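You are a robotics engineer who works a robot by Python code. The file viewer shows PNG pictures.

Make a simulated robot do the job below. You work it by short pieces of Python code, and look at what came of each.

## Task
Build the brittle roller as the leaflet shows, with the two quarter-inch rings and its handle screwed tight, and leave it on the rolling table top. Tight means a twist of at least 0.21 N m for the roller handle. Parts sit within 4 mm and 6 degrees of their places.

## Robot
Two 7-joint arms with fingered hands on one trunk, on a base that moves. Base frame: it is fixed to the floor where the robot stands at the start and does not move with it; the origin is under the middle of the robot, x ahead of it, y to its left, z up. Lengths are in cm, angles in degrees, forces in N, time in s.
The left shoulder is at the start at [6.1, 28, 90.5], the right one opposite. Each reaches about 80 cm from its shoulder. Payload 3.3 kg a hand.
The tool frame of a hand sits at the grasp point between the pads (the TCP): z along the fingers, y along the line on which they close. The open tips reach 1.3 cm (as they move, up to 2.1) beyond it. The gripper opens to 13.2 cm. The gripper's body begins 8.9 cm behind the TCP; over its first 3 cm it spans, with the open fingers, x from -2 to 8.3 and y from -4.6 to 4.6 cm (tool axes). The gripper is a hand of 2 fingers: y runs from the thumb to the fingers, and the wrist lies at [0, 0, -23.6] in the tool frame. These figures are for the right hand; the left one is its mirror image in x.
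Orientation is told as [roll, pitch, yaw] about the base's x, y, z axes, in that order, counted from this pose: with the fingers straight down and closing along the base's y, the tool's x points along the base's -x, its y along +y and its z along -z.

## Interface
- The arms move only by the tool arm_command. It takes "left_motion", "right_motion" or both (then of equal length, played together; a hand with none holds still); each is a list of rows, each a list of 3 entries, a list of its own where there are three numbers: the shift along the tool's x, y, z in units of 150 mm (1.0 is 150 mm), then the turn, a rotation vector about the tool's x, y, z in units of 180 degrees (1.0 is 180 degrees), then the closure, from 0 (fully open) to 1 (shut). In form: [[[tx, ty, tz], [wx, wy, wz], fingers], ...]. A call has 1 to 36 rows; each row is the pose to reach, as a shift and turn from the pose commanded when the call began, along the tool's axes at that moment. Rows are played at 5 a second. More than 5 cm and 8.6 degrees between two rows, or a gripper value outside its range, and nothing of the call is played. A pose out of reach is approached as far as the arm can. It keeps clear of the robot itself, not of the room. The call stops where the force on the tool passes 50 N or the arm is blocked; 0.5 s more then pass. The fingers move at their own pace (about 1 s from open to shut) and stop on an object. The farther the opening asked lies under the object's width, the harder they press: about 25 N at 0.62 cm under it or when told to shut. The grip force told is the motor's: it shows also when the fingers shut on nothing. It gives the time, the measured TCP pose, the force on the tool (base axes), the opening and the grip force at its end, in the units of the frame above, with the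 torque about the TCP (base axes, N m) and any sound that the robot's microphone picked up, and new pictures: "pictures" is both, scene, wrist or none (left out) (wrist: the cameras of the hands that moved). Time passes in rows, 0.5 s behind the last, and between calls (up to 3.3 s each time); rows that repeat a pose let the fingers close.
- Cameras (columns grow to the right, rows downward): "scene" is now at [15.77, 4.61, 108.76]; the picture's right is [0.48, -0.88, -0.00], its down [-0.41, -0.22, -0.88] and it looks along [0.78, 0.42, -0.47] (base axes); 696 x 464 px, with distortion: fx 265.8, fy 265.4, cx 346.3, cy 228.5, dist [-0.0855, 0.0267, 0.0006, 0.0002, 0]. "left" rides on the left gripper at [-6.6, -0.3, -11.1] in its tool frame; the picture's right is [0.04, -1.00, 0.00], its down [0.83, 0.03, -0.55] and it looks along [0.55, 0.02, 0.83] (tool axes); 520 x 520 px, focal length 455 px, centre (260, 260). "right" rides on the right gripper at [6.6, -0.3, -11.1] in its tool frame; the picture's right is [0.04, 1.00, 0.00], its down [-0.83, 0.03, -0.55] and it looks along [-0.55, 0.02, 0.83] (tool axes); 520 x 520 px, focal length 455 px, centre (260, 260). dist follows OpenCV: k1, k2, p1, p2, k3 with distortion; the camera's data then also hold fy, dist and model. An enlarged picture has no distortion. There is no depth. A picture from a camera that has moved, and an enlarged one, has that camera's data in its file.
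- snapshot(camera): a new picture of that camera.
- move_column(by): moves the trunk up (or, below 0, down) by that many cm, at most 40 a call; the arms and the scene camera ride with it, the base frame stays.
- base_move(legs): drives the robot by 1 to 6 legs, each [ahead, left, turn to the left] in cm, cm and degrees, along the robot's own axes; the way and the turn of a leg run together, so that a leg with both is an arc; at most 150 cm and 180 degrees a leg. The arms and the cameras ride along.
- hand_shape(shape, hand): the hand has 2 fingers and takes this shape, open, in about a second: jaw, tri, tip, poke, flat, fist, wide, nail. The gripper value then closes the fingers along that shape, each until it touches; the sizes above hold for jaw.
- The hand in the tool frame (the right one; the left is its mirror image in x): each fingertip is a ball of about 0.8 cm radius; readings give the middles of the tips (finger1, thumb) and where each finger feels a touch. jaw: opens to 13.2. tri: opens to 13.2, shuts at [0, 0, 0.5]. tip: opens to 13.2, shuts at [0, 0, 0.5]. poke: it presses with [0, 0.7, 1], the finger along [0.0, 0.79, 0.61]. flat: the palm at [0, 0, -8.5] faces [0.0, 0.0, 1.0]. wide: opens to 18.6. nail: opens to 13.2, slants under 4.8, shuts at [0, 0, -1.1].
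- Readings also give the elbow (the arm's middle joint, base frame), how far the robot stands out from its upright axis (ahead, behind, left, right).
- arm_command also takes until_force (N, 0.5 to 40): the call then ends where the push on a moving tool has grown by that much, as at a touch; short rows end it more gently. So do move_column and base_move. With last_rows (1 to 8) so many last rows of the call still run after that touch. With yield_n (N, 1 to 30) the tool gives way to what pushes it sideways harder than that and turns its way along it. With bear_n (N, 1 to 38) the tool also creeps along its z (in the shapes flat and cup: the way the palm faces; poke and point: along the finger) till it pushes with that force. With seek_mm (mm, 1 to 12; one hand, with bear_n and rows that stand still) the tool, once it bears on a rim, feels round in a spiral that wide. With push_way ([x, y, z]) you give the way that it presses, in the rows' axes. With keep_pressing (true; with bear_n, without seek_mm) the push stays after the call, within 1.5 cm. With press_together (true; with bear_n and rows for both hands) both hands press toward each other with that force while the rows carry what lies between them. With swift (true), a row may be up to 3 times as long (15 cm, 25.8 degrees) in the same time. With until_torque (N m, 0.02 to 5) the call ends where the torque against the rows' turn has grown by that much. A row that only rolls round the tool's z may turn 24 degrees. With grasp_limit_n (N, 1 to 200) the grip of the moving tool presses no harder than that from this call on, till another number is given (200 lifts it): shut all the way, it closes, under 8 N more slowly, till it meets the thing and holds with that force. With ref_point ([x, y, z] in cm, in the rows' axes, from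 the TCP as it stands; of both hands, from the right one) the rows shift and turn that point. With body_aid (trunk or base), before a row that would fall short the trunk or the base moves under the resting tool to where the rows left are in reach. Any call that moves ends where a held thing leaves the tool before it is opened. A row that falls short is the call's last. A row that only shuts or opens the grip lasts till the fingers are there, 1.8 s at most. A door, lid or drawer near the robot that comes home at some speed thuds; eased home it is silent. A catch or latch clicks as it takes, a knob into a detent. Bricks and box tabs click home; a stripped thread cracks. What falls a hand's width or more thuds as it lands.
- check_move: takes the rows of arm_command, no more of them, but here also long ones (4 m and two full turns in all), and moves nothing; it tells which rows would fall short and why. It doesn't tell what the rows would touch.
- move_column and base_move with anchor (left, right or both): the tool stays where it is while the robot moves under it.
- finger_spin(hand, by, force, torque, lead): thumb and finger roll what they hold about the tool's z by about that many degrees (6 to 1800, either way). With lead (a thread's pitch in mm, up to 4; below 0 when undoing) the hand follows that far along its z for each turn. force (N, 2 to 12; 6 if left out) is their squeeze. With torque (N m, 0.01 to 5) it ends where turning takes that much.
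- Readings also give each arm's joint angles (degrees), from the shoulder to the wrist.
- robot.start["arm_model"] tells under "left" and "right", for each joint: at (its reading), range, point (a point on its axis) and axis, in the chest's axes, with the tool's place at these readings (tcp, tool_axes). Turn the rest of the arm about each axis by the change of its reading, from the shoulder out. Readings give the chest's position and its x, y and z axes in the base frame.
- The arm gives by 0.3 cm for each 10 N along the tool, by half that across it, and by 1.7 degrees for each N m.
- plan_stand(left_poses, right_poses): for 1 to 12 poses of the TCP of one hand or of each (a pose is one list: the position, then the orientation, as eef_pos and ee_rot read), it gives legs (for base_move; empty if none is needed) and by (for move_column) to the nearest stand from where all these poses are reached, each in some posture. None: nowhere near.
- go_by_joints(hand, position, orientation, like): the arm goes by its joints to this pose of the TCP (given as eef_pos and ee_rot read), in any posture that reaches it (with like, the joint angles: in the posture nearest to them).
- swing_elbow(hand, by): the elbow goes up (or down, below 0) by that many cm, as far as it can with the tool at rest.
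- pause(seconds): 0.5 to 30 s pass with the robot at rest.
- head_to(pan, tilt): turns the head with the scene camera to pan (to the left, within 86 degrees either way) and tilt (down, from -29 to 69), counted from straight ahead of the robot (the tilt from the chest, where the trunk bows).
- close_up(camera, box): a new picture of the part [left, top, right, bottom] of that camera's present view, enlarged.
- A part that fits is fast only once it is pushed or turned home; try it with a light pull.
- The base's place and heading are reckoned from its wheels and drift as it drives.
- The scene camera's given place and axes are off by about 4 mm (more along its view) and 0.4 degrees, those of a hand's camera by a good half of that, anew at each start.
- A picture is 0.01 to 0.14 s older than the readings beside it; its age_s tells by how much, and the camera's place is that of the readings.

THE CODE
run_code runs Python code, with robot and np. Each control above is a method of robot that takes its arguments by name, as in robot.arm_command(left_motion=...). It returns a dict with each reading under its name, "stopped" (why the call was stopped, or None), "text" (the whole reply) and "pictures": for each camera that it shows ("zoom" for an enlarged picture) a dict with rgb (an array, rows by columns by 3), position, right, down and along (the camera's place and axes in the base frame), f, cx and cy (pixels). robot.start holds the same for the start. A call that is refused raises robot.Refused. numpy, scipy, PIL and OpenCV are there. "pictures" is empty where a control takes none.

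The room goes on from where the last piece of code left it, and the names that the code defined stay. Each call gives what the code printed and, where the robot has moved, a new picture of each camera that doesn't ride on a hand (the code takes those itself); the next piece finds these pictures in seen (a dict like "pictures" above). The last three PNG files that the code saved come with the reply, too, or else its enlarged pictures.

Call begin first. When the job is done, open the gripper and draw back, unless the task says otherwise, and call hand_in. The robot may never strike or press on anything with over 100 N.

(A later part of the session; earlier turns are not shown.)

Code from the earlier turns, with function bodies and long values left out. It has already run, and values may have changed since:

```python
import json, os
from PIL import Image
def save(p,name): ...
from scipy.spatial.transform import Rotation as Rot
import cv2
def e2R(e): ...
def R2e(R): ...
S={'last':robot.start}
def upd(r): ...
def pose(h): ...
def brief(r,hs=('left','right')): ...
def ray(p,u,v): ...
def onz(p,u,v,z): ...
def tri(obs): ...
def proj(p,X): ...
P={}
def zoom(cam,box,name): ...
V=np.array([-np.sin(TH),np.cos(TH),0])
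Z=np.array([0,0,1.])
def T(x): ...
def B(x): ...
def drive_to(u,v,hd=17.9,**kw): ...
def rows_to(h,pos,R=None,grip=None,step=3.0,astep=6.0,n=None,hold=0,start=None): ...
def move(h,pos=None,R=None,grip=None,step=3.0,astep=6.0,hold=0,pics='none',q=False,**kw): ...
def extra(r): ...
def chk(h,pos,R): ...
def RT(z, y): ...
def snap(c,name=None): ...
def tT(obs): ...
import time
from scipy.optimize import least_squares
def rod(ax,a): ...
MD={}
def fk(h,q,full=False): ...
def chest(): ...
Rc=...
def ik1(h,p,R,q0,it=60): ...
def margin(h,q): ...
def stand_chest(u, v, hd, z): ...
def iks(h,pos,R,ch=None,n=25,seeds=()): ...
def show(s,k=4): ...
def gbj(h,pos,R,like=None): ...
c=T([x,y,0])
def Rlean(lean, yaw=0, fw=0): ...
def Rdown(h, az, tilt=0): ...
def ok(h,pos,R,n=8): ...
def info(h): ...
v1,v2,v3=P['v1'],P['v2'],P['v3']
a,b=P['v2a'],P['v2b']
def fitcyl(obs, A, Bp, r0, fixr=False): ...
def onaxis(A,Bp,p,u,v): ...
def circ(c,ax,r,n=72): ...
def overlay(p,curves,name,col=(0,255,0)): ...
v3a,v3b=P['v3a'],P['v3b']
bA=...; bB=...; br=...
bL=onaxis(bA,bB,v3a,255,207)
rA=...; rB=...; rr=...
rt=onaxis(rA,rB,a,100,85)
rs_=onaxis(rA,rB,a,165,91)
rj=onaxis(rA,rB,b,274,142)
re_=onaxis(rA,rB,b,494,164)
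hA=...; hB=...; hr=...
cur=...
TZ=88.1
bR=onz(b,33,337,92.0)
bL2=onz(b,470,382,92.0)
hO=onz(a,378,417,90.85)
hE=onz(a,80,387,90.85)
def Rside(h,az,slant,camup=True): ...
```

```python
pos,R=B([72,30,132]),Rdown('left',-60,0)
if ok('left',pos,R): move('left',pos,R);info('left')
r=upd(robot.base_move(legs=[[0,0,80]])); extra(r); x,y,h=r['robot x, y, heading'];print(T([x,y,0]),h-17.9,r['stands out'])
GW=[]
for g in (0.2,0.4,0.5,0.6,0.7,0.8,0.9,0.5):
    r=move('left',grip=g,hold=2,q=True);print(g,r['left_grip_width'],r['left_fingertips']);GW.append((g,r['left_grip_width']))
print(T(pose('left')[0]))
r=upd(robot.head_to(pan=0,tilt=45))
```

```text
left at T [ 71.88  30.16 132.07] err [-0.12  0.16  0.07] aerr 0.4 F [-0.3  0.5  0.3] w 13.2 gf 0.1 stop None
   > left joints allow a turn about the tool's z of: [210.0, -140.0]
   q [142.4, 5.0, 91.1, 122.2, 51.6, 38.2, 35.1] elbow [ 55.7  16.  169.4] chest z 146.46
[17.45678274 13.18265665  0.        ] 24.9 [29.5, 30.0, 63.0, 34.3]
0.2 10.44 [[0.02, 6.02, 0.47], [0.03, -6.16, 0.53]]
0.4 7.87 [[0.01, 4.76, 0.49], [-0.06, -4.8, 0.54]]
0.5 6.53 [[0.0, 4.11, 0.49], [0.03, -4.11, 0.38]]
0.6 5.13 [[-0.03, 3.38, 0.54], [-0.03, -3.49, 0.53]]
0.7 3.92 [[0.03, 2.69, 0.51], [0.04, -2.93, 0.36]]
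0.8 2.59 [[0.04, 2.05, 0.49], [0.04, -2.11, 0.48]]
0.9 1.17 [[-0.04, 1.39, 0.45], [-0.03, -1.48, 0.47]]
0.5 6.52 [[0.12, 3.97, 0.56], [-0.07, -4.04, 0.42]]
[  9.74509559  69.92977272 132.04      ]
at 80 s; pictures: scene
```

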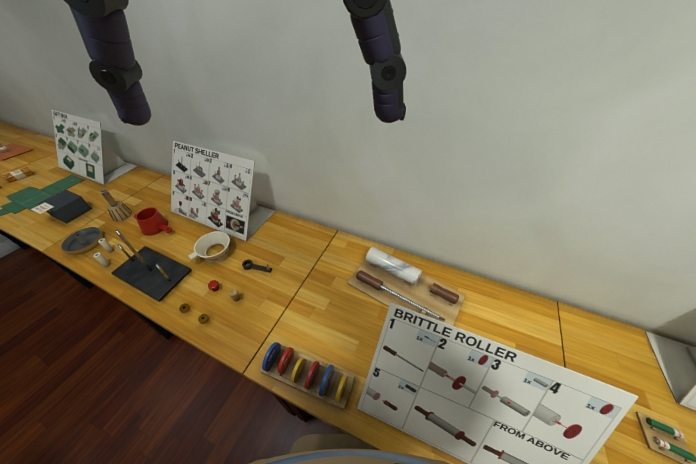

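```python
def gw(w): return float(np.clip(1-w/13.2,0,1))
LEAF=np.array([[39.3+(54.2-39.3)*s,v,TZ+(115-TZ)*s] for s in np.linspace(0,1,16) for v in np.linspace(-23,21,23)])
def segd(a,b,X):
    d=b-a;t=np.clip((X-a)@d/(d@d),0,1);return np.linalg.norm(X-a-t[:,None]*d,axis=1).min()
def clear(h,q,ch=None):
    c,Rc=chest() if ch is None else ch
    p,R,pts,_=fk(h,q,True);w=[T(c+Rc@x) for x in (pts[1],pts[3],pts[4],pts[5],p)]
    return [round(segd(w[i],w[i+1],LEAF),1) for i in range(4)]
def show2(h,s,ch,f=lambda q:True,k=3):
    s=[x for x in s if f(x[1])]
    if not s: print('   none')
    for m,q,e in s[:k]: print('   m%.0f'%m,q.round(0),'elbow',e.round(0),clear(h,q,ch))
    return s
F2=lambda q:q[5]<-30
for zc in (138,142,146):
  ch=stand_chest(17.3,13.2,-55,zc);print('--',zc)
  for n,pos,R in [('handle',[77.8,8,90.9],Rlean(22,-8.6,0)),('handle up',[77,10,100],Rlean(15,-8.6,10)),('barrel',[80.7,26.9,92],Rlean(18,-8.6,0)),('axle',[72.7,31,90.9],Rlean(15,-8.6))]:
    print(n);show2('left',iks('left',B(pos),R,ch),ch,F2,2)
ch=stand_chest(17.3,13.2,-55,146)
R=Rlean(0,-8.6,45);print('start');s=show2('left',iks('left',B([78,20,120]),R,ch),ch,F2)
```

```text
-- 138
handle
   m16 [ 40.  14. -18.  40.  61. -99. -14.] elbow [ 58.  14. 118.] [np.float64(5.0), np.float64(5.0), np.float64(15.9), np.float64(22.4)]
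   m14 [  38.   16.  -18.   46.   53. -101.   -5.] elbow [ 58.  16. 117.] [np.float64(4.6), np.float64(4.6), np.float64(15.9), np.float64(22.4)]
handle up
   none
barrel
   m10 [   8.   22.   35.   83.  -19. -105.   25.] elbow [ 55.  30. 112.] [np.float64(8.4), np.float64(8.8), np.float64(20.1), np.float64(25.4)]
   m7 [  14.   21.   47.   77.  -55. -108.   50.] elbow [ 56.  28. 113.] [np.float64(6.6), np.float64(7.2), np.float64(22.5), np.float64(25.4)]
axle
   m9 [ -10.   13.   36.  104.    8. -106.    4.] elbow [ 47.  34. 110.] [np.float64(14.0), np.float64(10.2), np.float64(12.9), np.float64(18.1)]
   m8 [ -12.   17.   29.  103.   23. -107.   -4.] elbow [ 48.  36. 111.] [np.float64(14.9), np.float64(10.4), np.float64(12.5), np.float64(18.1)]
-- 142
handle
   m29 [ 42.  22.  -8.  31. -46. -85.  81.] elbow [ 62.  17. 124.] [np.float64(11.5), np.float64(11.5), np.float64(22.2), np.float64(22.4)]
   m28 [ 39.  11.  -8.  34.  43. -87.   1.] elbow [ 57.  14. 122.] [np.float64(7.4), np.float64(7.2), np.float64(15.4), np.float64(22.4)]
handle up
   m4 [  16.   19.    4.   92.   -1. -111.   39.] elbow [ 55.  25. 116.] [np.float64(4.1), np.float64(3.7), np.float64(14.9), np.float64(19.1)]
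   m4 [  16.   19.    5.   92.   -4. -111.   41.] elbow [ 55.  25. 116.] [np.float64(3.9), np.float64(3.5), np.float64(15.0), np.float64(19.1)]
barrel
   m20 [ 14.  24.  11.  64.  62. -95. -36.] elbow [ 57.  27. 117.] [np.float64(7.1), np.float64(7.0), np.float64(19.3), np.float64(25.4)]
   m19 [ 13.  28.  37.  63. -65. -94.  68.] elbow [ 58.  30. 118.] [np.float64(10.4), np.float64(10.4), np.float64(24.4), np.float64(25.4)]
axle
   m17 [ -8.  10.  42.  96. -13. -98.  18.] elbow [ 46.  33. 114.] [np.float64(13.6), np.float64(9.8), np.float64(13.6), np.float64(18.1)]
   m17 [ -7.  10.  43.  96. -17. -98.  21.] elbow [ 46.  33. 114.] [np.float64(13.4), np.float64(9.9), np.float64(13.9), np.float64(18.1)]
-- 146
handle
   m22 [ 41.  14.  -7.  24.   6. -79.  35.] elbow [ 59.  14. 126.] [np.float64(12.3), np.float64(11.6), np.float64(17.1), np.float64(22.4)]
   m14 [ 44.  12.  -5.  16.  18. -74.  24.] elbow [ 59.  13. 128.] [np.float64(13.3), np.float64(12.0), np.float64(16.4), np.float64(22.4)]
handle up
   m12 [  15.   21.   -3.   85.   14. -103.   31.] elbow [ 55.  25. 120.] [np.float64(7.0), np.float64(6.4), np.float64(14.2), np.float64(19.1)]
   m11 [  15.   21.   -5.   85.   19. -104.   28.] elbow [ 55.  25. 121.] [np.float64(7.1), np.float64(6.5), np.float64(13.9), np.float64(19.1)]
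barrel
   m23 [ 22.  17.  26.  50.  61. -75. -45.] elbow [ 57.  23. 122.] [np.float64(7.3), np.float64(7.2), np.float64(19.8), np.float64(25.4)]
   m21 [ 23.  17.  28.  49.  63. -73. -47.] elbow [ 57.  22. 122.] [np.float64(7.4), np.float64(7.4), np.float64(20.0), np.float64(25.4)]
axle
   m27 [ -3.  12.  25.  81.  57. -88. -36.] elbow [ 48.  31. 118.] [np.float64(11.7), np.float64(5.9), np.float64(11.5), np.float64(18.1)]
   m26 [ -4.  12.  25.  82.  51. -89. -31.] elbow [ 48.  31. 118.] [np.float64(12.2), np.float64(6.2), np.float64(11.3), np.float64(18.1)]
start
   none
at 80 s; pictures: none, as the robot has not moved
```

```python
def Rgr(lean,camside,yaw=-8.6,fw=0):
    # left hand. camside=-1: camera and wrist lean toward -v ; +1: toward +v
    R=RT([0,-camside*np.sin(np.radians(lean)),-np.cos(np.radians(lean))],[-camside,0,0])
    return Rot.from_rotvec(Z*yaw,degrees=True).as_matrix()@Rot.from_rotvec(-V*fw,degrees=True).as_matrix()@R
def uniq(s):
    out=[];seen_=set()
    for x in s:
        k=(x[1][2]>0,x[1][0]>60,x[1][5]>-40)
        if k not in seen_: seen_.add(k);out.append(x)
    return out
def show3(h,pos,R,ch,cl=11,n=40):
    s=uniq([x for x in iks(h,B(pos),R,ch,n=n) if min(clear(h,x[1],ch))>cl])
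    if not s: print('   none')
    for m,q,e in s: print('   m%.0f'%m,q.round(0),'elbow',e.round(0),float(min(clear(h,q,ch))))
    return s
for hd in (-55,-30):
 for zc in (126,136):
  ch=stand_chest(17.3,13.2,hd,zc);print('--',hd,zc)
  for n,pos,R in [('handle',[77.8,8,90.9],Rgr(22,-1)),('barrel-',[80.7,26.9,92],Rgr(18,-1)),('barrel+',[80.7,26.9,92],Rgr(18,1)),('axle',[72.7,31,90.9],Rgr(15,-1))]:
    print(n);show3('left',pos,R,ch)
```

```text
-- -55 126
handle
   m15 [ 102.   -6.  132.   76.   39.   39. -123.] elbow [ 57.   3. 130.] 13.7
   m3 [  98.   31. -131.   61.  -81.   18.  163.] elbow [ 67.  13. 127.] 11.7
barrel-
   m23 [  99.    7.  112.   96.   51.   15. -149.] elbow [ 63.   7. 129.] 12.6
   m13 [-50. 120.  12.  94. -64.  10. 159.] elbow [ 70.  31. 133.] 15.6
   m4 [ 119.   70. -143.   90.  -79.    1.  153.] elbow [ 70.  33. 130.] 15.0
   m3 [-48. 134.  -9.  97. -40.  18. 169.] elbow [ 69.  25. 137.] 16.0
barrel+
   m40 [ 10. 107. -50.  92. -35.  28. -40.] elbow [ 65.  43. 133.] 17.3
   m21 [ 72.  99. -88.  87. -63.  19. -53.] elbow [ 64.  45. 127.] 16.9
   m21 [132.  49. 126.  91.  40.  27.  -3.] elbow [ 69.  29. 136.] 16.2
   m2 [-64.  80.  60.  84. -75.  12. -59.] elbow [ 64.  45. 124.] 16.5
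axle
   m5 [-22. 109. -12. 118. -65.  -3. 167.] elbow [ 68.  38. 133.] 16.7
   m5 [ 102.    8.  115.  119.   47.    0. -167.] elbow [ 63.   8. 130.] 13.2
-- -55 136
handle
   m13 [  80.   23. -133.   40.  -71.   20.  159.] elbow [ 65.  11. 129.] 16.5
   m12 [ 73.  -1. 102.  40.  72.  19. -84.] elbow [ 59.   6. 127.] 13.0
barrel-
   m6 [  94.   63. -141.   80.  -60.    2.  155.] elbow [ 71.  29. 135.] 21.8
   m5 [  96.   21.  142.   86.   19.   16. -156.] elbow [ 67.  12. 137.] 21.4
   m1 [ 53.  68. -72.  72. -83. -19. 140.] elbow [ 69.  33. 129.] 19.5
barrel+
   m48 [ 55.  89. -97.  78. -36.  22. -49.] elbow [ 67.  42. 134.] 23.7
   m19 [-20.  74.   7.  71. -65.   8. -68.] elbow [ 64.  43. 128.] 22.2
   m10 [  95.   89. -137.   78.  -35.   22.  -48.] elbow [ 67.  42. 134.] 23.7
   m4 [ 97.  52. 143.  75.  52.  16.   7.] elbow [ 71.  28. 136.] 21.9
axle
   m19 [  83.    9.  124.  105.   46.   -9. -153.] elbow [ 63.   8. 131.] 17.1
   m13 [  83.   80. -125.  103.  -64.  -15.  159.] elbow [ 69.  38. 134.] 18.1
   m10 [ 29.  81. -60. 101. -74. -21. 154.] elbow [ 67.  40. 131.] 18.1
   m1 [ -15.   28.   16.  105.   51. -114.  -16.] elbow [ 51.  39. 111.] 11.5
-- -30 126
handle
   none
barrel-
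   m10 [ 101.   -5.  137.   59.   37.   44. -139.] elbow [ 58.  21. 129.] 13.9
   m3 [  92.   15. -131.   29.  -81.   21.  127.] elbow [ 61.  26. 125.] 12.2
   m1 [  46.   17.   -9.   64.    3. -114.   12.] elbow [ 56.  32. 108.] 11.7
barrel+
   m12 [ 98.  20. 135.  47.  72.  24.  44.] elbow [ 62.  33. 127.] 17.5
   m10 [ 87.  45. -98.  44. -74.  22. -67.] elbow [ 62.  41. 124.] 20.9
   m1 [  46.   12.   30.   67.   11. -114.  162.] elbow [ 56.  31. 108.] 11.2
   m0 [  62.   19.    3.   32.   84. -115.  101.] elbow [ 60.  32. 115.] 11.5
axle
   m9 [ 103.   40. -127.   86.  -75.    5.  156.] elbow [ 62.  39. 129.] 17.4
   m0 [ 113.   -8.  147.   95.   21.   24. -158.] elbow [ 56.  20. 135.] 14.7
-- -30 136
handle
   none
barrel-
   m22 [ 48.  16.  -7.  41. -30. -93.  43.] elbow [ 57.  32. 119.] 11.6
   m16 [  77.    7.  131.   19.   53.   47. -113.] elbow [ 60.  27. 128.] 15.1
   m1 [ 65.   3.   5.   3.  52. -64. -32.] elbow [ 58.  24. 126.] 11.7
   m1 [ 69.  15. -34.   3. -52. -64.  67.] elbow [ 60.  28. 128.] 15.4
barrel+
   m30 [  77.   37. -117.   34.  -49.   37.  -58.] elbow [ 62.  38. 129.] 22.6
   m14 [  54.   29.   20.   16.  -59.  -69. -137.] elbow [ 60.  38. 123.] 19.8
axle
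   m8 [  21.   14.    5.   82.  -11. -107.   22.] elbow [ 48.  36. 111.] 12.2
   m8 [  21.   18.   -7.   82.   17. -107.    5.] elbow [ 48.  37. 111.] 11.4
   m7 [  75.   38. -102.   67.  -77.  -12.  142.] elbow [ 62.  38. 129.] 18.0
   m0 [  95.   -6.  147.   81.   21.   19. -151.] elbow [ 58.  20. 136.] 15.8
at 80 s; pictures: none, as the robot has not moved
```

```python
ch=stand_chest(17.3,13.2,-58,137)
Rp=Rdown('left',45,0)
s=show3('left',[76,20,116],Rp,ch)
s=[x for x in s if x[1][2]<-40 and x[1][0]>20]
qp=s[0][1];print(qp)
r=upd(robot.move_column(by=-9.5));extra(r);print(r['chest position'],T(pose('left')[0]))
c,Rc=chest();p_,R_=fk('left',qp);print(T(c+Rc@p_))
```

```text
m20 [146.  13. 123. 116.  26.  32. 152.] elbow [ 59.  16. 159.] 21.8
   m9 [ -7. 138. -25. 115. -39.  30. 134.] elbow [ 62.  32. 158.] 21.8
   m0 [  2. 110.   0. 110. -84.  20. 124.] elbow [ 67.  38. 147.] 21.8
Traceback (most recent call last):
  File "code29", line 6, in <module>
    qp=s[0][1];print(qp)
       ~^^^
IndexError: list index out of range
at 80 s; pictures: none, as the robot has not moved
```

```python
def cost_grad(h,q):
    r=MD[h]['rng'];a=np.maximum(q-r[:,0],0.5);b=np.maximum(r[:,1]-q,0.5);return (-1/a**2+1/b**2)
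def track(h,q,ways,ch=None,verbose=True,relax=6):
    c,Rc=chest() if ch is None else ch
    q=np.array(q,float);p0,R0_=fk(h,q);worst=99;out=[]
    for pos,R in ways:
        p1=Rc.T@(pos-c);R1=Rc.T@R;w=Rot.from_matrix(R0_.T@R1).as_rotvec()
        n=int(max(1,np.ceil(np.linalg.norm(p1-p0)/3),np.ceil(np.degrees(np.linalg.norm(w))/6)));mm=99;cl=99;me=0
        for i in range(1,n+1):
            p=p0+(p1-p0)*i/n;Ri=R0_@Rot.from_rotvec(w*i/n).as_matrix()
            q,e=ik1(h,p,Ri,q,30)
            for _ in range(relax):
                pc,_,pts,axs=fk(h,q,True);J=np.r_[np.cross(axs,pc-pts).T,20*axs.T];nv=np.linalg.svd(J)[2][-1]
                g=cost_grad(h,q)@nv;q2,e2=ik1(h,p,Ri,q-nv*np.clip(g*1500,-1.5,1.5),10)
                if e2==0 : q,e=q2,e2
            mm=min(mm,margin(h,q));me=max(me,e);cl=min(cl,min(clear(h,q,(c,Rc))))
        p0,R0_=p1,R1;out.append(q.copy())
        if verbose: print('  ',T(pos).round(0),'m%.0f'%mm,'err%.1f'%me,'cl',cl,q.round(0),'elbow',T(c+Rc@fk(h,q,True)[2][3]).round(0))
    return out
Rh=Rgr(22,-1);ph=B([77.8,8,90.9])
s=[x for x in show3('left',T(ph),Rh,ch,n=60) if x[1][2]<-60]
qs=track('left',s[0][1],[(ph,Rh),(ph+[0,0,7],Rh),(B([79,14,108]),Rgr(10,-1,-30,20)),(B([80,26,120]),Rgr(0,-1,-45,45))],ch)
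```

```text
m12 [  85.    1.  135.   62.   37.   34. -116.] elbow [ 60.   3. 132.] 16.7
   m9 [  76.   30. -120.   43.  -75.    9.  156.] elbow [ 66.  11. 129.] 17.3
   [78.  8. 91.] m10 err0.0 cl 17.6 [  78.   30. -124.   45.  -74.   11.  158.] elbow [ 66.  11. 130.]
   [78.  8. 98.] m6 err0.0 cl 19.2 [  92.   35. -129.   62.  -78.   14.  165.] elbow [ 68.  13. 136.]
   [ 79.  14. 108.] m2 err0.0 cl 20.3 [ 130.   76. -139.  122.  -80.  -19.  162.] elbow [ 70.  34. 141.]
   [ 80.  26. 120.] m0 err1.0 cl 21.1 [ 91. 138. -77. 130. -55.   3.  99.] elbow [ 50.  54. 138.]
at 80 s; pictures: none, as the robot has not moved
```

```python
r=upd(robot.move_column(by=-9.5));extra(r)
r=upd(robot.base_move(legs=[[0,0,-80]])); extra(r); x,y,h=r['robot x, y, heading'];print(T([x,y,0]),h-17.9,r['stands out'],r['chest position'])
print(T(pose('left')[0]));info('left')
ways=[(B([74,22,115]),Rdown('left',-160,0)),(B([77,12,104]),Rgr(10,-1,10)),(ph+[0,0,8],Rh),(ph,Rh)]
qs=track('left',r['left_joint angles'],ways)
```

```text
[17.33236386 12.96012588  0.        ] -54.699999999999996 [31.9, 30.2, 61.9, 34.4] [12.83, 17.9, 136.98]
[ 71.69685216  30.63647484 122.66      ]
   q [129.5, 6.8, 78.7, 120.9, 71.9, 35.1, 38.0] elbow [ 58.9  13.3 155.6] chest z 136.98
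   [ 74.  22. 115.] m18 err0.0 cl 19.5 [131.   4. 111. 118.  50.  26. -48.] elbow [ 58.  12. 155.]
   [ 77.  12. 104.] m21 err0.0 cl 20.0 [ 105.   -2.  122.   88.   55.   25. -113.] elbow [ 59.   5. 143.]
   [78.  8. 99.] m16 err0.0 cl 20.6 [  92.   -7.  122.   66.   53.   35. -110.] elbow [ 58.   3. 136.]
   [78.  8. 91.] m18 err0.0 cl 15.3 [  78.   -0.  123.   48.   53.   34. -100.] elbow [ 59.   6. 130.]
at 85 s; pictures: scene
```

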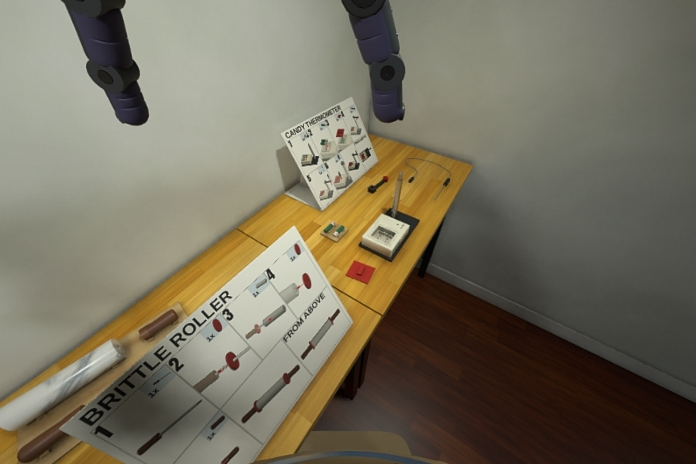

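```python
r=upd(robot.head_to(pan=32,tilt=38))
for i,(pos,R) in enumerate(ways[:3]):
    if not ok('left',pos,R): break
    move('left',pos,R,grip=gw(5.6));info('left')
    if i>0: snap('left','h%d'%i)
```

```text
left at T [ 73.96  22.03 115.11] err [-0.04  0.03  0.11] aerr 0.1 F [-0.5 -0.  -0.9] w 5.66 gf 0.0 stop None
   > left joints allow a turn about the tool's z of: [130.0, -220.0]
   q [117.9, 0.5, 95.9, 117.0, 71.4, 21.7, -44.8] elbow [ 58.9   8.1 150.5] chest z 136.97
left at T [ 77.09  11.92 103.91] err [ 0.09 -0.08 -0.09] aerr 0.4 F [-0.4  0.   0. ] w 5.66 gf 0.0 stop None
   > left joints allow a turn about the tool's z of: [70.0, -300.0]
   q [97.1, -5.8, 107.8, 86.1, 70.4, 17.7, -106.6] elbow [ 57.7   3.8 139.7] chest z 136.93
left at T [77.83  7.95 98.87] err [ 0.03 -0.05 -0.03] aerr 0.4 F [-0.2 -0.5 -0.2] w 5.66 gf 0.1 stop None
   > left joints allow a turn about the tool's z of: [80.0, -300.0]
   q [87.2, -8.5, 110.1, 63.9, 65.3, 27.6, -102.0] elbow [ 56.6   3.1 134.8] chest z 136.93
at 96 s; pictures: scene, h1.png, h2.png
```

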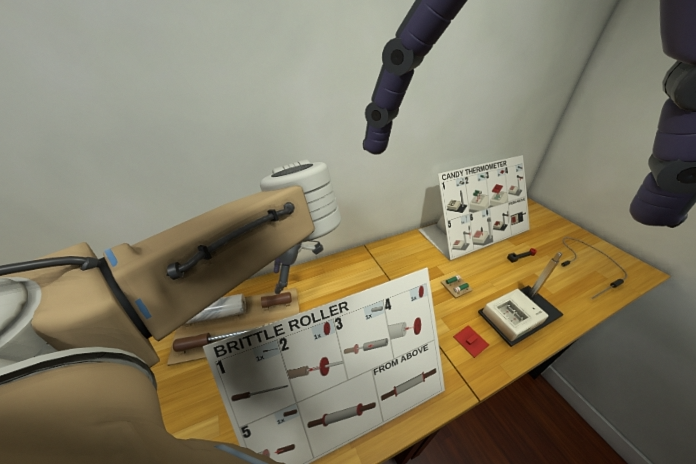

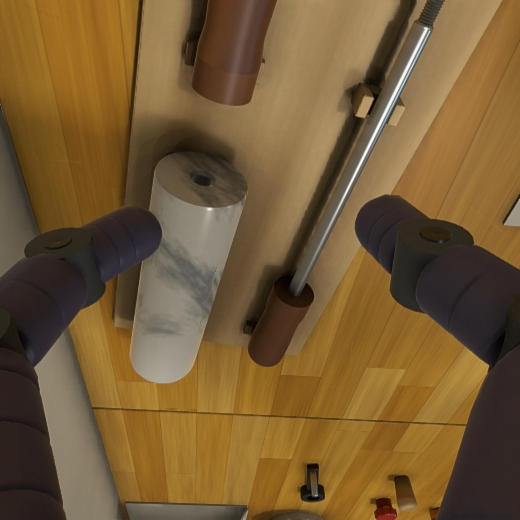

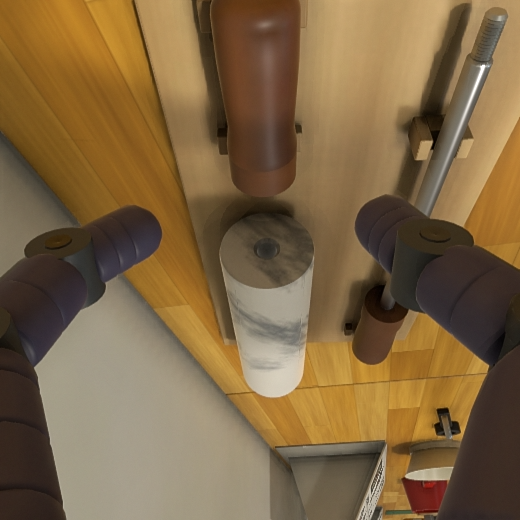

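```python
h1,h2=P['h1'],P['h2']
print('bar hole',tT([(h1,202,180),(h2,266,249)]),T(bR))
print('rod shoulder',tT([(h1,424,24),(h2,479,59)]),T(rs_))
print('axJ',tT([(h1,295,291),(h2,387,304)]),T(rj))
ax=hO-hE
overlay(h2,[circ(hO,ax,1.55),circ(hO-ax/8.6*1.5,ax,1.55),circ(hE+ax/8.6*2,ax,1.6),circ(bR,bL-bR,2.6),circ(rs_,rj-rs_,0.48),[ph]],'o1')
overlay(h1,[circ(hO,ax,1.55),circ(hO-ax/8.6*1.5,ax,1.55),circ(bR,bL-bR,2.6),circ(rs_,rj-rs_,0.48)],'o2')
```

```text
bar hole (array([79.5 , 18.71, 91.47]), array([0.05, 0.05])) [79.28850664 18.00124244 92.        ]
rod shoulder (array([69.45,  9.34, 90.43]), array([0., 0.])) [69.37999767  8.85852122 90.75846467]
axJ (array([72.21, 28.22, 90.73]), array([0.01, 0.01])) [72.25871327 27.86872689 90.89292117]
at 96 s; pictures: o1.png, o2.png
```

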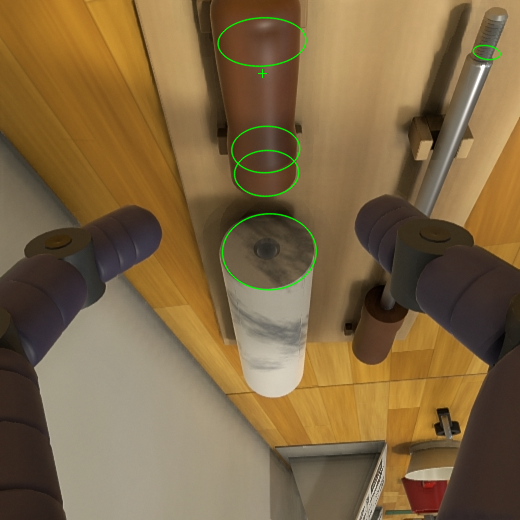

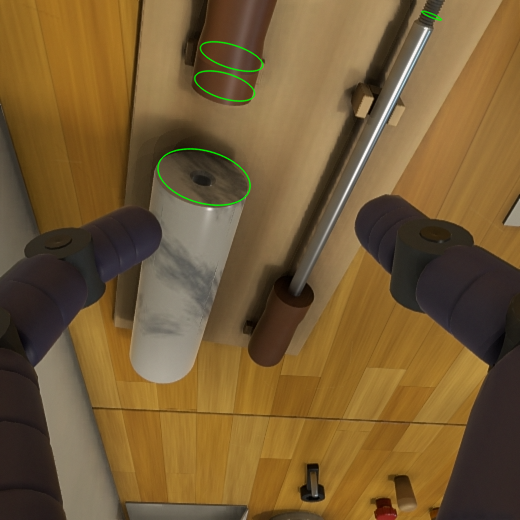

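```python
ph=B([77.97,8.2,90.75])
move('left',ph+[0,0,2.5],Rh,step=1.5,until_force=6);info('left')
r=move('left',ph,Rh,step=0.8,until_force=4);info('left')
p=snap('left');print(r['left_fingertips'])
```

```text
left at T [78.03  8.17 93.29] err [ 0.06 -0.03  0.04] aerr 0.2 F [-0.1  0.9 -0.5] w 5.66 gf 0.1 stop None
   > left joints allow a turn about the tool's z of: [100.0, -300.0]
   q [80.3, -4.1, 114.0, 53.8, 61.0, 27.8, -98.1] elbow [ 58.1   4.9 130.8] chest z 136.93
left at T [77.88  8.23 90.71] err [-0.09  0.03 -0.04] aerr 0.3 F [ 0.5 -0.4 -0.5] w 5.66 gf 0.1 stop None
   > left joints allow a turn about the tool's z of: [100.0, -290.0]
   q [77.1, -1.0, 117.3, 46.6, 58.8, 30.2, -95.2] elbow [ 59.1   5.9 128.9] chest z 136.93
[[0.0, 3.54, 0.5], [0.0, -3.72, 0.38]]
at 100 s; pictures: scene, left.png
```

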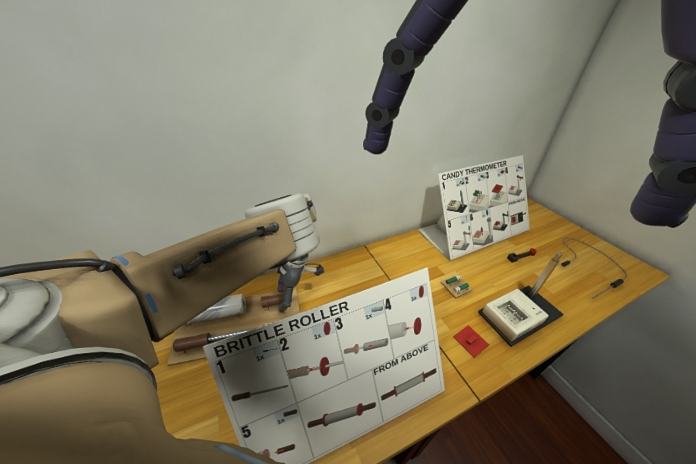

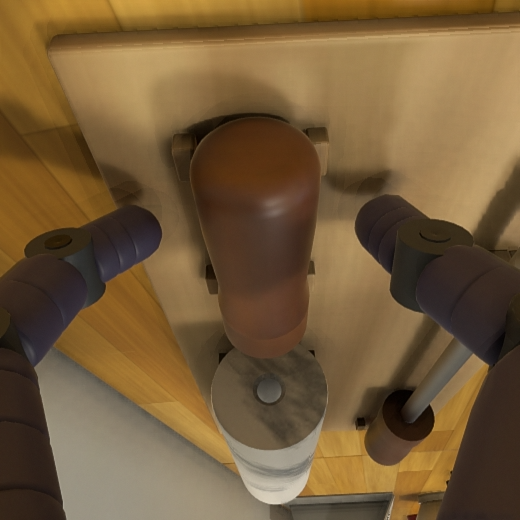

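```python
P['g0']=P['left']
r=move('left',grip=gw(3.6),hold=1,q=True)
r=move('left',grip=1.0,hold=3,grasp_limit_n=15);print(r['text'])
snap('left','g1');Rg_h=pose('left')[1]
r=move('left',pose('left')[0]+[0,0,3],step=0.8);snap('left','g2')
```

```text
left at T [77.81  8.27 90.88] err [ 0.    0.01 -0.03] aerr 0.0 F [-0.  -0.1  0. ] w 2.74 gf 14.7 stop None
   > left joints allow a turn about the tool's z of: [110.0, -290.0]
time_s: 103.7
left_eef_pos: [71.5, 31.78, 90.88]
left_ee_rot: [-0.1, 22.1, -80.5]
left_contact_force: [0.0, -0.1, 0.0]
left_mean force: [-0.13, -0.09, -0.07]
left_ft_torque: [-0.02, 0.01, 0.0]
left_grip_width: 2.74
left_grasp_force: 14.7
left_shape: jaw
left_fingertips: [[0.03, 2.05, 0.51], [-0.07, -2.04, 0.34]]
left_touch: [[-0.03, 1.66, 0.44], [0.02, -1.44, 0.55]]
left_joint angles: [77.1, -1.3, 117.0, 47.3, 58.8, 29.7, -95.4]
left_elbow: [54.35, 23.37, 129.07]
right_eef_pos: [35.94, 7.37, 147.37]
right_ee_rot: [0.4, -5.3, -36.8]
right_contact_force: [0.1, 0.2, -0.3]
right_mean force: [0.05, -0.06, 0.08]
right_ft_torque: [0.03, 0.0, 0.0]
right_grip_width: 13.21
right_grasp_force: 0.1
right_shape: jaw
right_fingertips: [[0.01, 7.38, 0.54], [0.02, -7.42, 0.55]]
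right_joint angles: [156.3, -19.5, -121.7, 45.0, 49.7, 109.9, -163.0]
right_elbow: [13.76, -3.28, 160.23]
left joints allow a turn about the tool's z of: [110.0, -290.0]
trunk travel left (down, up): [-65.2, 10.9]
robot x, y, heading: [12.51, 17.66, -36.7]
stands out: [51.2, 30.2, 50.7, 34.4]
chest position: [12.94, 17.84, 136.93]
chest axes: [[0.8004, -0.5994, -0.0055], [0.5994, 0.8004, -0.0018], [0.0055, -0.0019, 1.0]]
head pan, tilt: [32.0, 38.1]
left at T [77.8   8.24 93.75] err [-0.01 -0.03 -0.13] aerr 0.2 F [ 0.3  0.4 -0.8] w 2.74 gf 15.0 stop None
   > left joints allow a turn about the tool's z of: [90.0, -300.0]
at 105 s; pictures: scene, g1.png, g2.png
```

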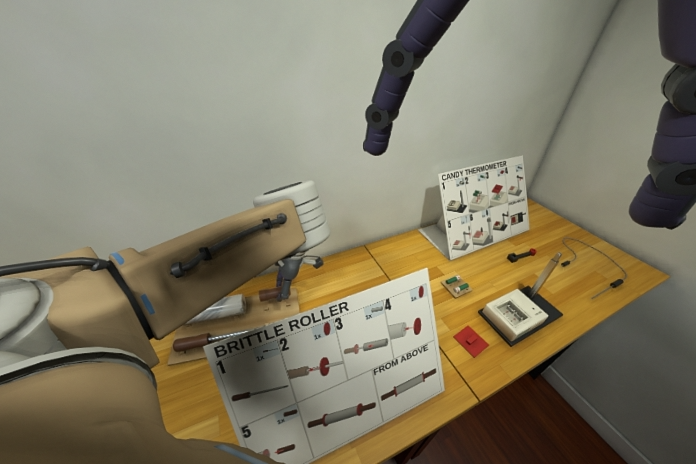

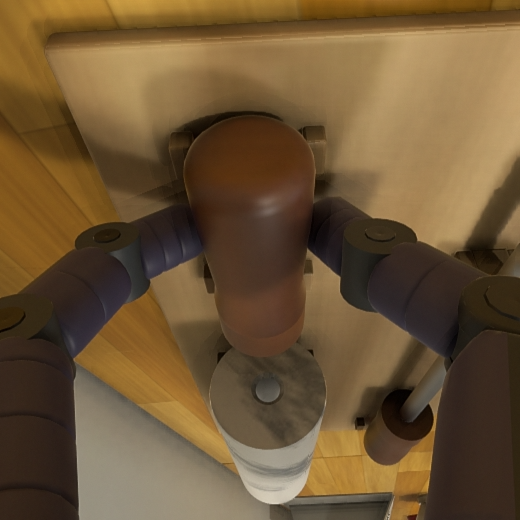

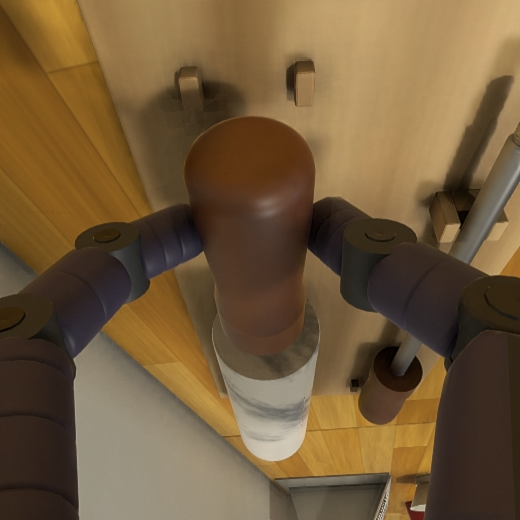

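```python
aH=Rg_h.T@((hE-hO)/np.linalg.norm(hE-hO));print('axis to closed end in tool',aH)
for pos,R in [(ph+[0,0,9],Rh),ways[1],ways[0]]:
    if not ok('left',pos,R): break
    move('left',pos,R,step=2,astep=5);info('left')
snap('left')
def best(h,pos,R,ch,seeds,it=12):
    c,Rc=ch;p=Rc.T@(B(pos)-c);Rr=Rc.T@R;bm=(-10,None)
    if np.linalg.norm(p-23.6*Rr[:,2]-MD[h]['pt'][1])>56.3: return bm
    for q0 in seeds:
        q,e=ik1(h,p,Rr,q0,40)
        if e>0: continue
        for _ in range(it):
            pc,_,pts,axs=fk(h,q,True);J=np.r_[np.cross(axs,pc-pts).T,20*axs.T];nv=np.linalg.svd(J)[2][-1]
            g=cost_grad(h,q)@nv;q2,e2=ik1(h,p,Rr,q-nv*np.clip(g*3000,-4,4),10)
            if e2==0: q=q2
        m=margin(h,q)
        if m>bm[0]: bm=(m,q)
    return bm
sR=[[137,-7,-120,77,-66,52,53],[101,2,-122,51,-70,27,21]]
sL=[[19,18,-73,90,15,-11,116]]
t=time.time();res=[]
for sv in (52,58,64):
  for hd in (0,12,24):
    for zc in (136,141,145):
      ch=stand_chest(3,sv,hd,zc);A=[43,57]
      ml=max((best('left',[*A,94],Rside('left',az,15),ch,sL)[0],az) for az in (-50,-30,-10))
      mr=[best('right',pos,Rdown('right',30),ch,sR)[0] for pos in ([*A,136],[*A,123],[*A,112],[53,47,102],[53,47,136],[53,55,94.5],[40,34,92])]
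      print(sv,hd,zc,'L',round(ml[0]),ml[1],'R',np.round(mr))
print(time.time()-t)
```

```text
axis to closed end in tool [-0.9265272  -0.00241653 -0.37622004]
left at T [78.09  8.22 99.83] err [0.12 0.02 0.08] aerr 0.3 F [ 0.   1.5 -0.2] w 2.74 gf 15.0 stop None
   > left joints allow a turn about the tool's z of: [80.0, -300.0]
   q [88.2, -8.6, 109.8, 64.9, 65.7, 28.2, -103.4] elbow [ 56.8   3.  134.9] chest z 137.04
left at T [ 76.92  12.08 103.99] err [-0.08  0.08 -0.01] aerr 0.5 F [ 0.4 -0.2 -0.4] w 2.74 gf 15.2 stop None
   > left joints allow a turn about the tool's z of: [70.0, -300.0]
   q [96.6, -5.9, 106.9, 86.0, 71.5, 17.4, -106.1] elbow [ 57.7   3.6 139.6] chest z 137.03
left at T [ 73.91  21.91 115.  ] err [-0.09 -0.09  0.  ] aerr 0.6 F [-0.3 -0.2  0.4] w 2.74 gf 14.9 stop None
   > left joints allow a turn about the tool's z of: [130.0, -220.0]
   q [120.6, 0.8, 98.8, 118.2, 67.3, 21.6, -46.4] elbow [ 58.7   8.7 151.4] chest z 136.99
52 0 136 L 51 -50 R [-10. -10. -10. -10. -10. -10.  24.]
52 0 141 L 50 -50 R [-10. -10. -10. -10. -10. -10.  26.]
52 0 145 L 44 -50 R [-10. -10. -10. -10. -10. -10.  28.]
52 12 136 L 45 -50 R [  1.  10.  13.  20. -10. -10.  23.]
52 12 141 L 39 -50 R [  5.  12.  13.  21. -10. -10.  26.]
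52 12 145 L 32 -50 R [  7.  12.  12.  20.   0. -10.  29.]
52 24 136 L 33 -50 R [  9.  23.  24.  21. -10.  22.  22.]
52 24 141 L 25 -50 R [19. 23. 23. 22.  6. 24. 27.]
52 24 145 L 17 -30 R [22. 24. 23. 23. 11. 17. 32.]
58 0 136 L 47 -50 R [  0.   5.   8.  10. -10. -10.  24.]
58 0 141 L 41 -50 R [  2.   7.   8.   5. -10. -10.  27.]
58 0 145 L 35 -50 R [  3.   8.   7. -10. -10. -10.  30.]
58 12 136 L 37 -50 R [  7.  23.  24.  21. -10.  16.  23.]
58 12 141 L 31 -50 R [ 17.  24.  23.  22. -10.   7.  27.]
58 12 145 L 23 -50 R [ 20.  24.  23.  23.   8. -10.  32.]
58 24 136 L 25 -50 R [ 13.  22.  23.  20. -10.  23.  21.]
58 24 141 L 17 -50 R [18. 23. 23. 22.  5. 25. 30.]
58 24 145 L 2 -30 R [20. 23. 23. 23.  9. 27. 36.]
64 0 136 L 36 -50 R [  3.  17.  20.  19. -10. -10.  24.]
64 0 141 L 31 -50 R [ 11.  19.  19.  20. -10. -10.  28.]
64 0 145 L 24 -50 R [ 15.  19.  19.  13. -10. -10.  32.]
64 12 136 L 27 -50 R [ 11.  22.  23.  20. -10.  22.  23.]
64 12 141 L 21 -50 R [19. 23. 23. 22.  0. 24. 29.]
64 12 145 L 7 -50 R [21. 23. 23. 24.  8. 20. 35.]
64 24 136 L 16 -50 R [  8.  19.  21.  18. -10.  23.  22.]
64 24 141 L 4 -50 R [15. 20. 21. 21.  1. 25. 31.]
64 24 145 L -10 -10 R [17. 21. 22. 23.  6. 28. 39.]
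6.085489273071289
at 112 s; pictures: scene, left.png
```

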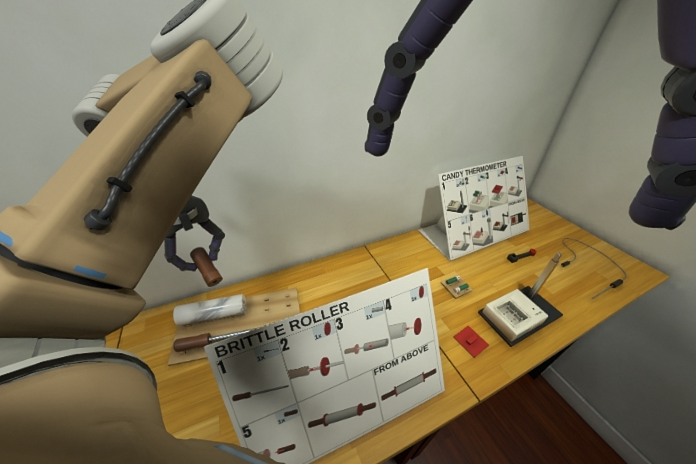

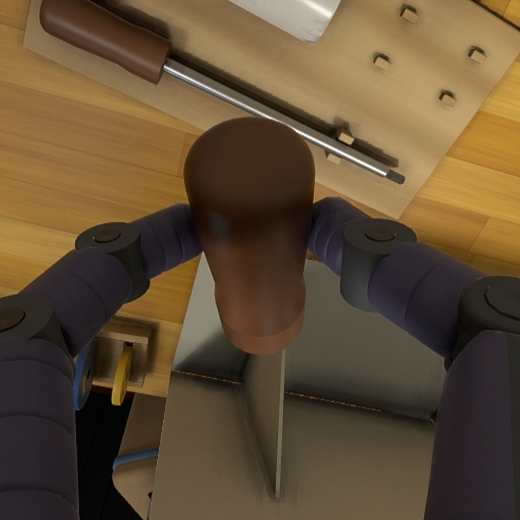

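```python
def upright(h,a_tool,az):
    # tool rotation that makes a_tool point up, with the fingers heading to azimuth az
    R=Rside(h,az,20);v=R@a_tool;w=np.cross(v,Z);ang=np.arctan2(np.linalg.norm(w),v@Z)
    return Rot.from_rotvec(w/np.linalg.norm(w)*ang).as_matrix()@R
for hd in (0,10):
    ch=stand_chest(17.3,13.0,hd,137)
    for az in (-80,-65):
        print(hd,az,[ (round(m),q.round(0)) for m,q in [best('left',pos,upright('left',aH,az),ch,sL) for pos in ([54,34,93.5],[54,34,118])] if q is not None])
pos,R=B([73,26,124]),Rdown('left',-130,0)
if ok('left',pos,R): move('left',pos,R,step=2,astep=5);info('left')
```

```text
0 -80 [(56, array([ 38.,  51., -77.,  71., -25.,  45., 116.])), (25, array([ 49.,  75., -54., 112., -37.,  35., 147.]))]
0 -65 [(46, array([ 22.,  56., -67.,  86.,  -9.,  29., 126.])), (14, array([ 38.,  84., -53., 127., -19.,  17., 158.]))]
10 -80 [(52, array([ 51.,  34., -88.,  54., -32.,  52., 113.])), (30, array([ 64.,  56., -64.,  99., -48.,  37., 142.]))]
10 -65 [(50, array([ 36.,  44., -72.,  75., -22.,  32., 122.])), (18, array([ 48.,  63., -50., 116., -39.,  18., 154.]))]
left at T [ 73.03  26.11 123.99] err [ 0.03  0.11 -0.01] aerr 0.2 F [ 0.7  0.2 -0.6] w 2.74 gf 15.2 stop None
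   > left joints allow a turn about the tool's z of: [150.0, -200.0]
   q [133.5, 0.5, 87.4, 116.5, 68.6, 38.6, -20.9] elbow [ 56.   12.6 157.3] chest z 136.99
at 114 s; pictures: scene
```

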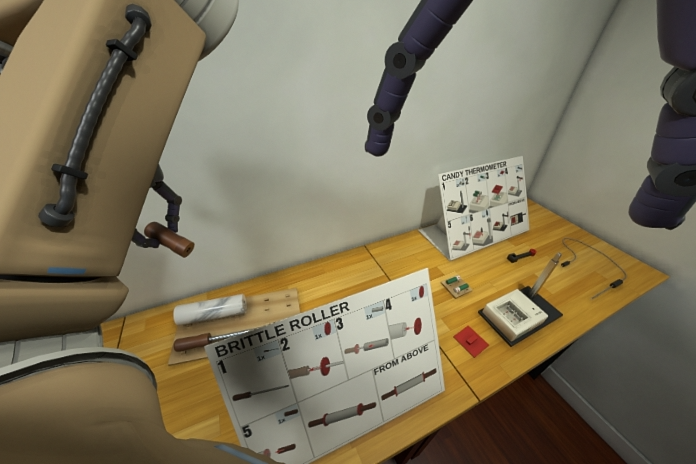

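```python
r=upd(robot.base_move(legs=[[0,0,65]])); extra(r); x,y,h=r['robot x, y, heading'];print(T([x,y,0]),h-17.9,T(pose('left')[0]))
r=upd(robot.head_to(pan=25,tilt=50))
Rs=upright('left',aH,-80)
m,q=best('left',[52,42,120],Rs,chest(),sL);print(m,q)
try:
    gbj('left',B([52,42,120]),Rs,like=q)
except robot.Refused as e: print('refused',e)
snap('left')
```

```text
[17.09239854 13.25831483  0.        ] 10.8 [ 28.5730606   69.36556212 123.95      ]
31.42945969000136 [ 73.49136582  63.05010528 -72.15656641  91.14934645 -52.57054031
  50.83763822 134.29591515]
refused it found no way there; nothing moved
at 118 s; pictures: scene, left.png
```

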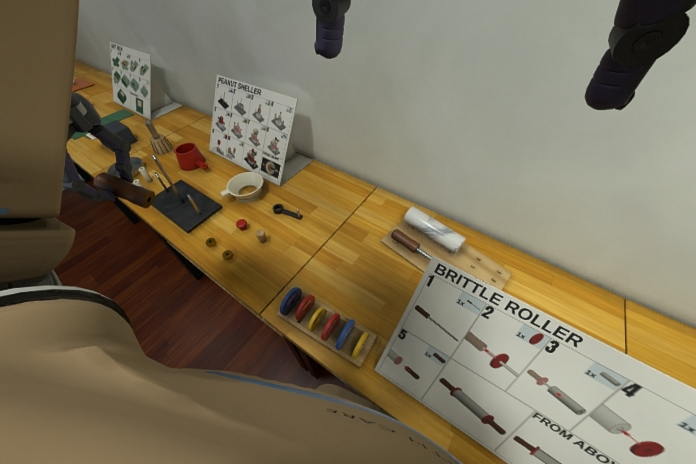

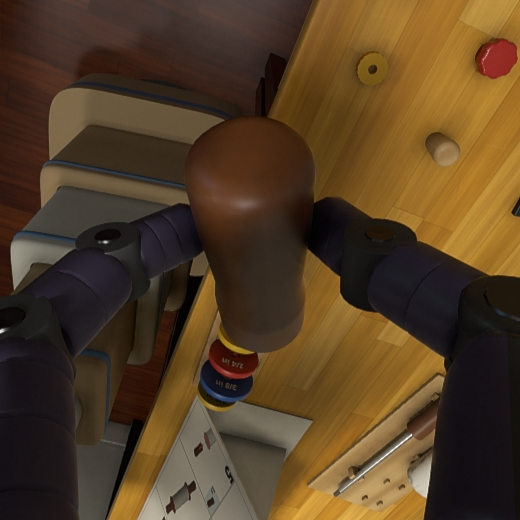

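```python
def gq(h,q):
    c,Rc=chest();p_,R_=fk(h,q);return gbj(h,c+Rc@p_,Rc@R_,like=q)
def preview(h,qa,qb,n=6):
    c,Rc=chest()
    for t in np.linspace(0,1,n):
        q=np.array(qa)*(1-t)+np.array(qb)*t;p_,R_,pts,_=fk(h,q,True);print('  tcp',T(c+Rc@p_).round(0),'wrist',T(c+Rc@pts[5]).round(0),'elbow',T(c+Rc@pts[3]).round(0))
qa=S['last']['left_joint angles'];qb=[95,45,100,25,0,15,-30];qc=[80,45,-75,25,0,15,130];qd=q
preview('left',qa,qb);print();preview('left',qb,qc);print();preview('left',qc,qd)
```

```text
tcp [ 28.  69. 124.] wrist [ 28.  69. 148.] elbow [ 34.  48. 157.]
  tcp [ 26.  82. 124.] wrist [ 30.  76. 146.] elbow [ 35.  53. 154.]
  tcp [ 25.  94. 125.] wrist [ 32.  82. 144.] elbow [ 35.  57. 150.]
  tcp [ 26. 105. 128.] wrist [ 34.  87. 142.] elbow [ 34.  61. 145.]
  tcp [ 29. 112. 131.] wrist [ 35.  91. 140.] elbow [ 31.  64. 142.]
  tcp [ 33. 116. 135.] wrist [ 35.  93. 138.] elbow [ 28.  67. 138.]

  tcp [ 33. 116. 135.] wrist [ 35.  93. 138.] elbow [ 28.  67. 138.]
  tcp [ 34. 115. 150.] wrist [ 36.  92. 143.] elbow [ 28.  67. 139.]
  tcp [ 44. 109. 160.] wrist [ 40.  90. 147.] elbow [ 29.  66. 139.]
  tcp [ 58. 100. 160.] wrist [ 46.  86. 146.] elbow [ 31.  65. 138.]
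  tcp [ 71.  92. 150.] wrist [ 52.  82. 141.] elbow [ 32.  64. 137.]
  tcp [ 76.  87. 132.] wrist [ 54.  80. 132.] elbow [ 32.  64. 134.]

  tcp [ 76.  87. 132.] wrist [ 54.  80. 132.] elbow [ 32.  64. 134.]
  tcp [ 78.  76. 128.] wrist [ 55.  77. 131.] elbow [ 31.  65. 134.]
  tcp [ 76.  66. 125.] wrist [ 54.  74. 130.] elbow [ 29.  66. 134.]
  tcp [ 71.  56. 123.] wrist [ 53.  70. 130.] elbow [ 28.  67. 133.]
  tcp [ 62.  48. 121.] wrist [ 51.  67. 129.] elbow [ 26.  68. 133.]
  tcp [ 52.  42. 120.] wrist [ 48.  64. 129.] elbow [ 24.  68. 134.]
at 118 s; pictures: none, as the robot has not moved
```

```python
qb=[95,55,100,22,0,10,-30];qc=[85,58,-75,22,0,10,130]
try:
    gq('left',qb);gq('left',qc)
    gbj('left',B([52,42,120]),Rs,like=qd)
except robot.Refused as e: print('refused',e)
snap('left');brief(S['last'],['left'])
```

```text
left at T [ 24.68 119.14 135.27] q [93.0, 51.9, 91.6, 28.3, 4.0, 6.4, -20.1] elbow [ 24.7  68.4 138.2] stop None
refused it found no way there; nothing moved
t 121.1 stopped None
  left [-13.13, 120.96, 135.27] [73.1, -72.9, 41.1] F [0.1, 0.6, 0.1] T [0.0, 0.0, 0.03] w 2.71 gf 14.8
at 121 s; pictures: scene, left.png
```

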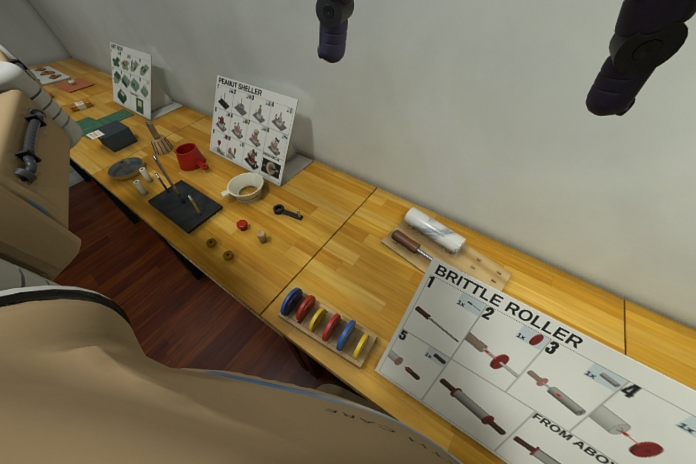

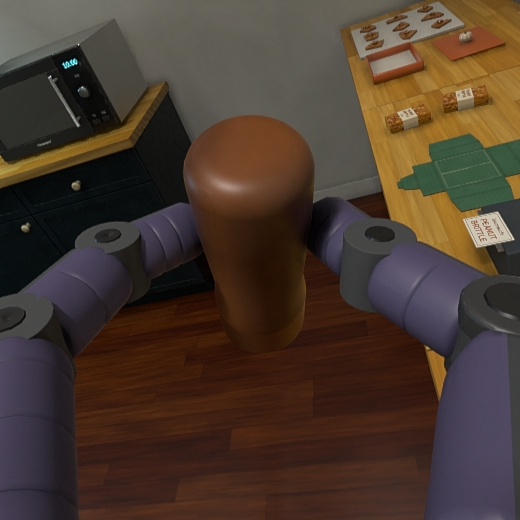

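```python
try:
    for qq in ([86,54,40,28,0,0,25],[84,56,-15,28,0,0,75],[85,58,-70,30,-5,15,125]):
        gq('left',qq)
    gbj('left',B([52,42,120]),Rs,like=qd)
except robot.Refused as e: print('refused',e)
snap('left');brief(S['last'],['left'])
```

```text
left at T [ 33.4  116.23 153.21] q [84.9, 53.4, 41.4, 30.5, -0.5, -1.5, 24.8] elbow [ 25.   68.3 138.2] stop None
left at T [ 51.6  108.54 155.35] q [82.0, 55.3, -7.8, 30.3, -1.9, -1.2, 69.7] elbow [ 26.4  67.6 137.6] stop None
left at T [ 67.74  96.44 139.78] q [83.9, 58.3, -64.2, 31.1, -8.2, 14.0, 120.7] elbow [ 26.7  67.4 136.7] stop None
left at T [ 52.06  42.06 120.  ] q [70.2, 62.9, -67.0, 92.3, -55.4, 49.2, 133.7] elbow [ 24.2  68.2 132.8] stop None
t 130.0 stopped None
  left [36.61, 56.02, 120.0] [-0.9, -67.8, -61.4] F [-1.1, 0.2, -0.9] T [0.01, -0.01, 0.01] w 2.75 gf 14.6
at 130 s; pictures: scene, left.png
```

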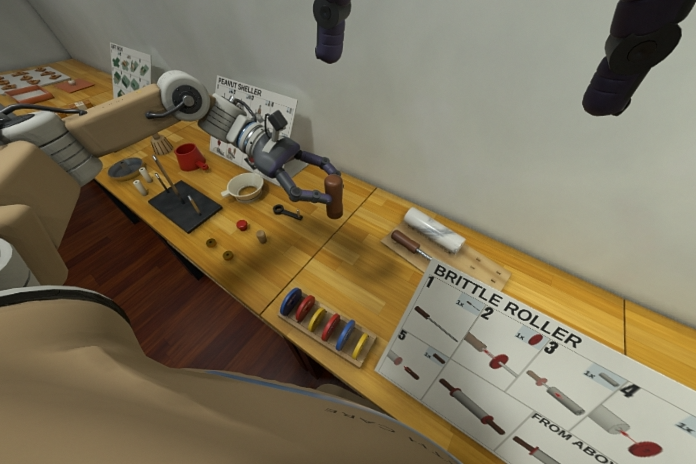

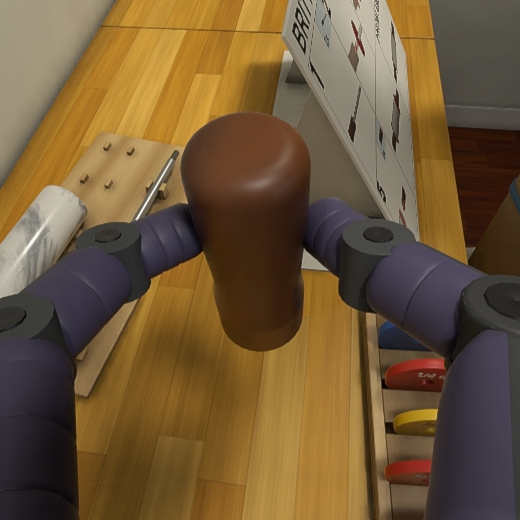

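```python
move('left',B([54,34,104]),Rs,step=2.5);info('left')
move('left',B([54,34,95.6]),Rs,step=1.5,until_force=5);info('left')
def zoomat(cam,X,half,name,pic=None):
    p=robot.snapshot(camera=cam)['pictures'][cam] if pic is None else pic
    u,v=proj(p,X);H,W=p['rgb'].shape[:2];hw=half*W/H
    u=np.clip(u,hw,W-hw);v=np.clip(v,half,H-half)
    return zoom(cam,[int(round(u-hw)),int(round(v-half)),int(round(u+hw)),int(round(v+half))],name)
pt,Rt=pose('left');c0=pt+Rt@[0,0,0.45]
z=zoomat('scene',c0-[0,0,1],39,'z1')
overlay(z,[circ(c0+[0,0,3.2],Z,1.2),circ(c0-[0,0,5.4],Z,1.55)],'o1')
p=snap('left');overlay(p,[circ(c0+[0,0,3.2],Z,1.2),circ(c0-[0,0,5.4],Z,1.55)],'o2');os.remove('left.png')
```

```text
left at T [ 54.13  33.91 104.2 ] err [ 0.13 -0.09  0.2 ] aerr 0.3 F [ 1.4  0.4 -0.7] w 2.75 gf 14.8 stop None
   > left joints allow a turn about the tool's z of: [330.0, -70.0]
   q [54.6, 46.2, -75.2, 80.4, -40.6, 38.9, 123.2] elbow [ 28.7  63.2 125. ] chest z 137.2
left at T [53.95 34.06 95.42] err [-0.05  0.06 -0.18] aerr 0.2 F [-0.1 -0.4 -0.6] w 2.66 gf 15.1 stop None
   > left joints allow a turn about the tool's z of: [350.0, -100.0]
   q [50.8, 36.0, -82.8, 58.9, -37.3, 47.9, 111.9] elbow [ 30.6  59.3 121.7] chest z 137.2
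at 136 s; pictures: scene, z1.png, o1.png, o2.png
```

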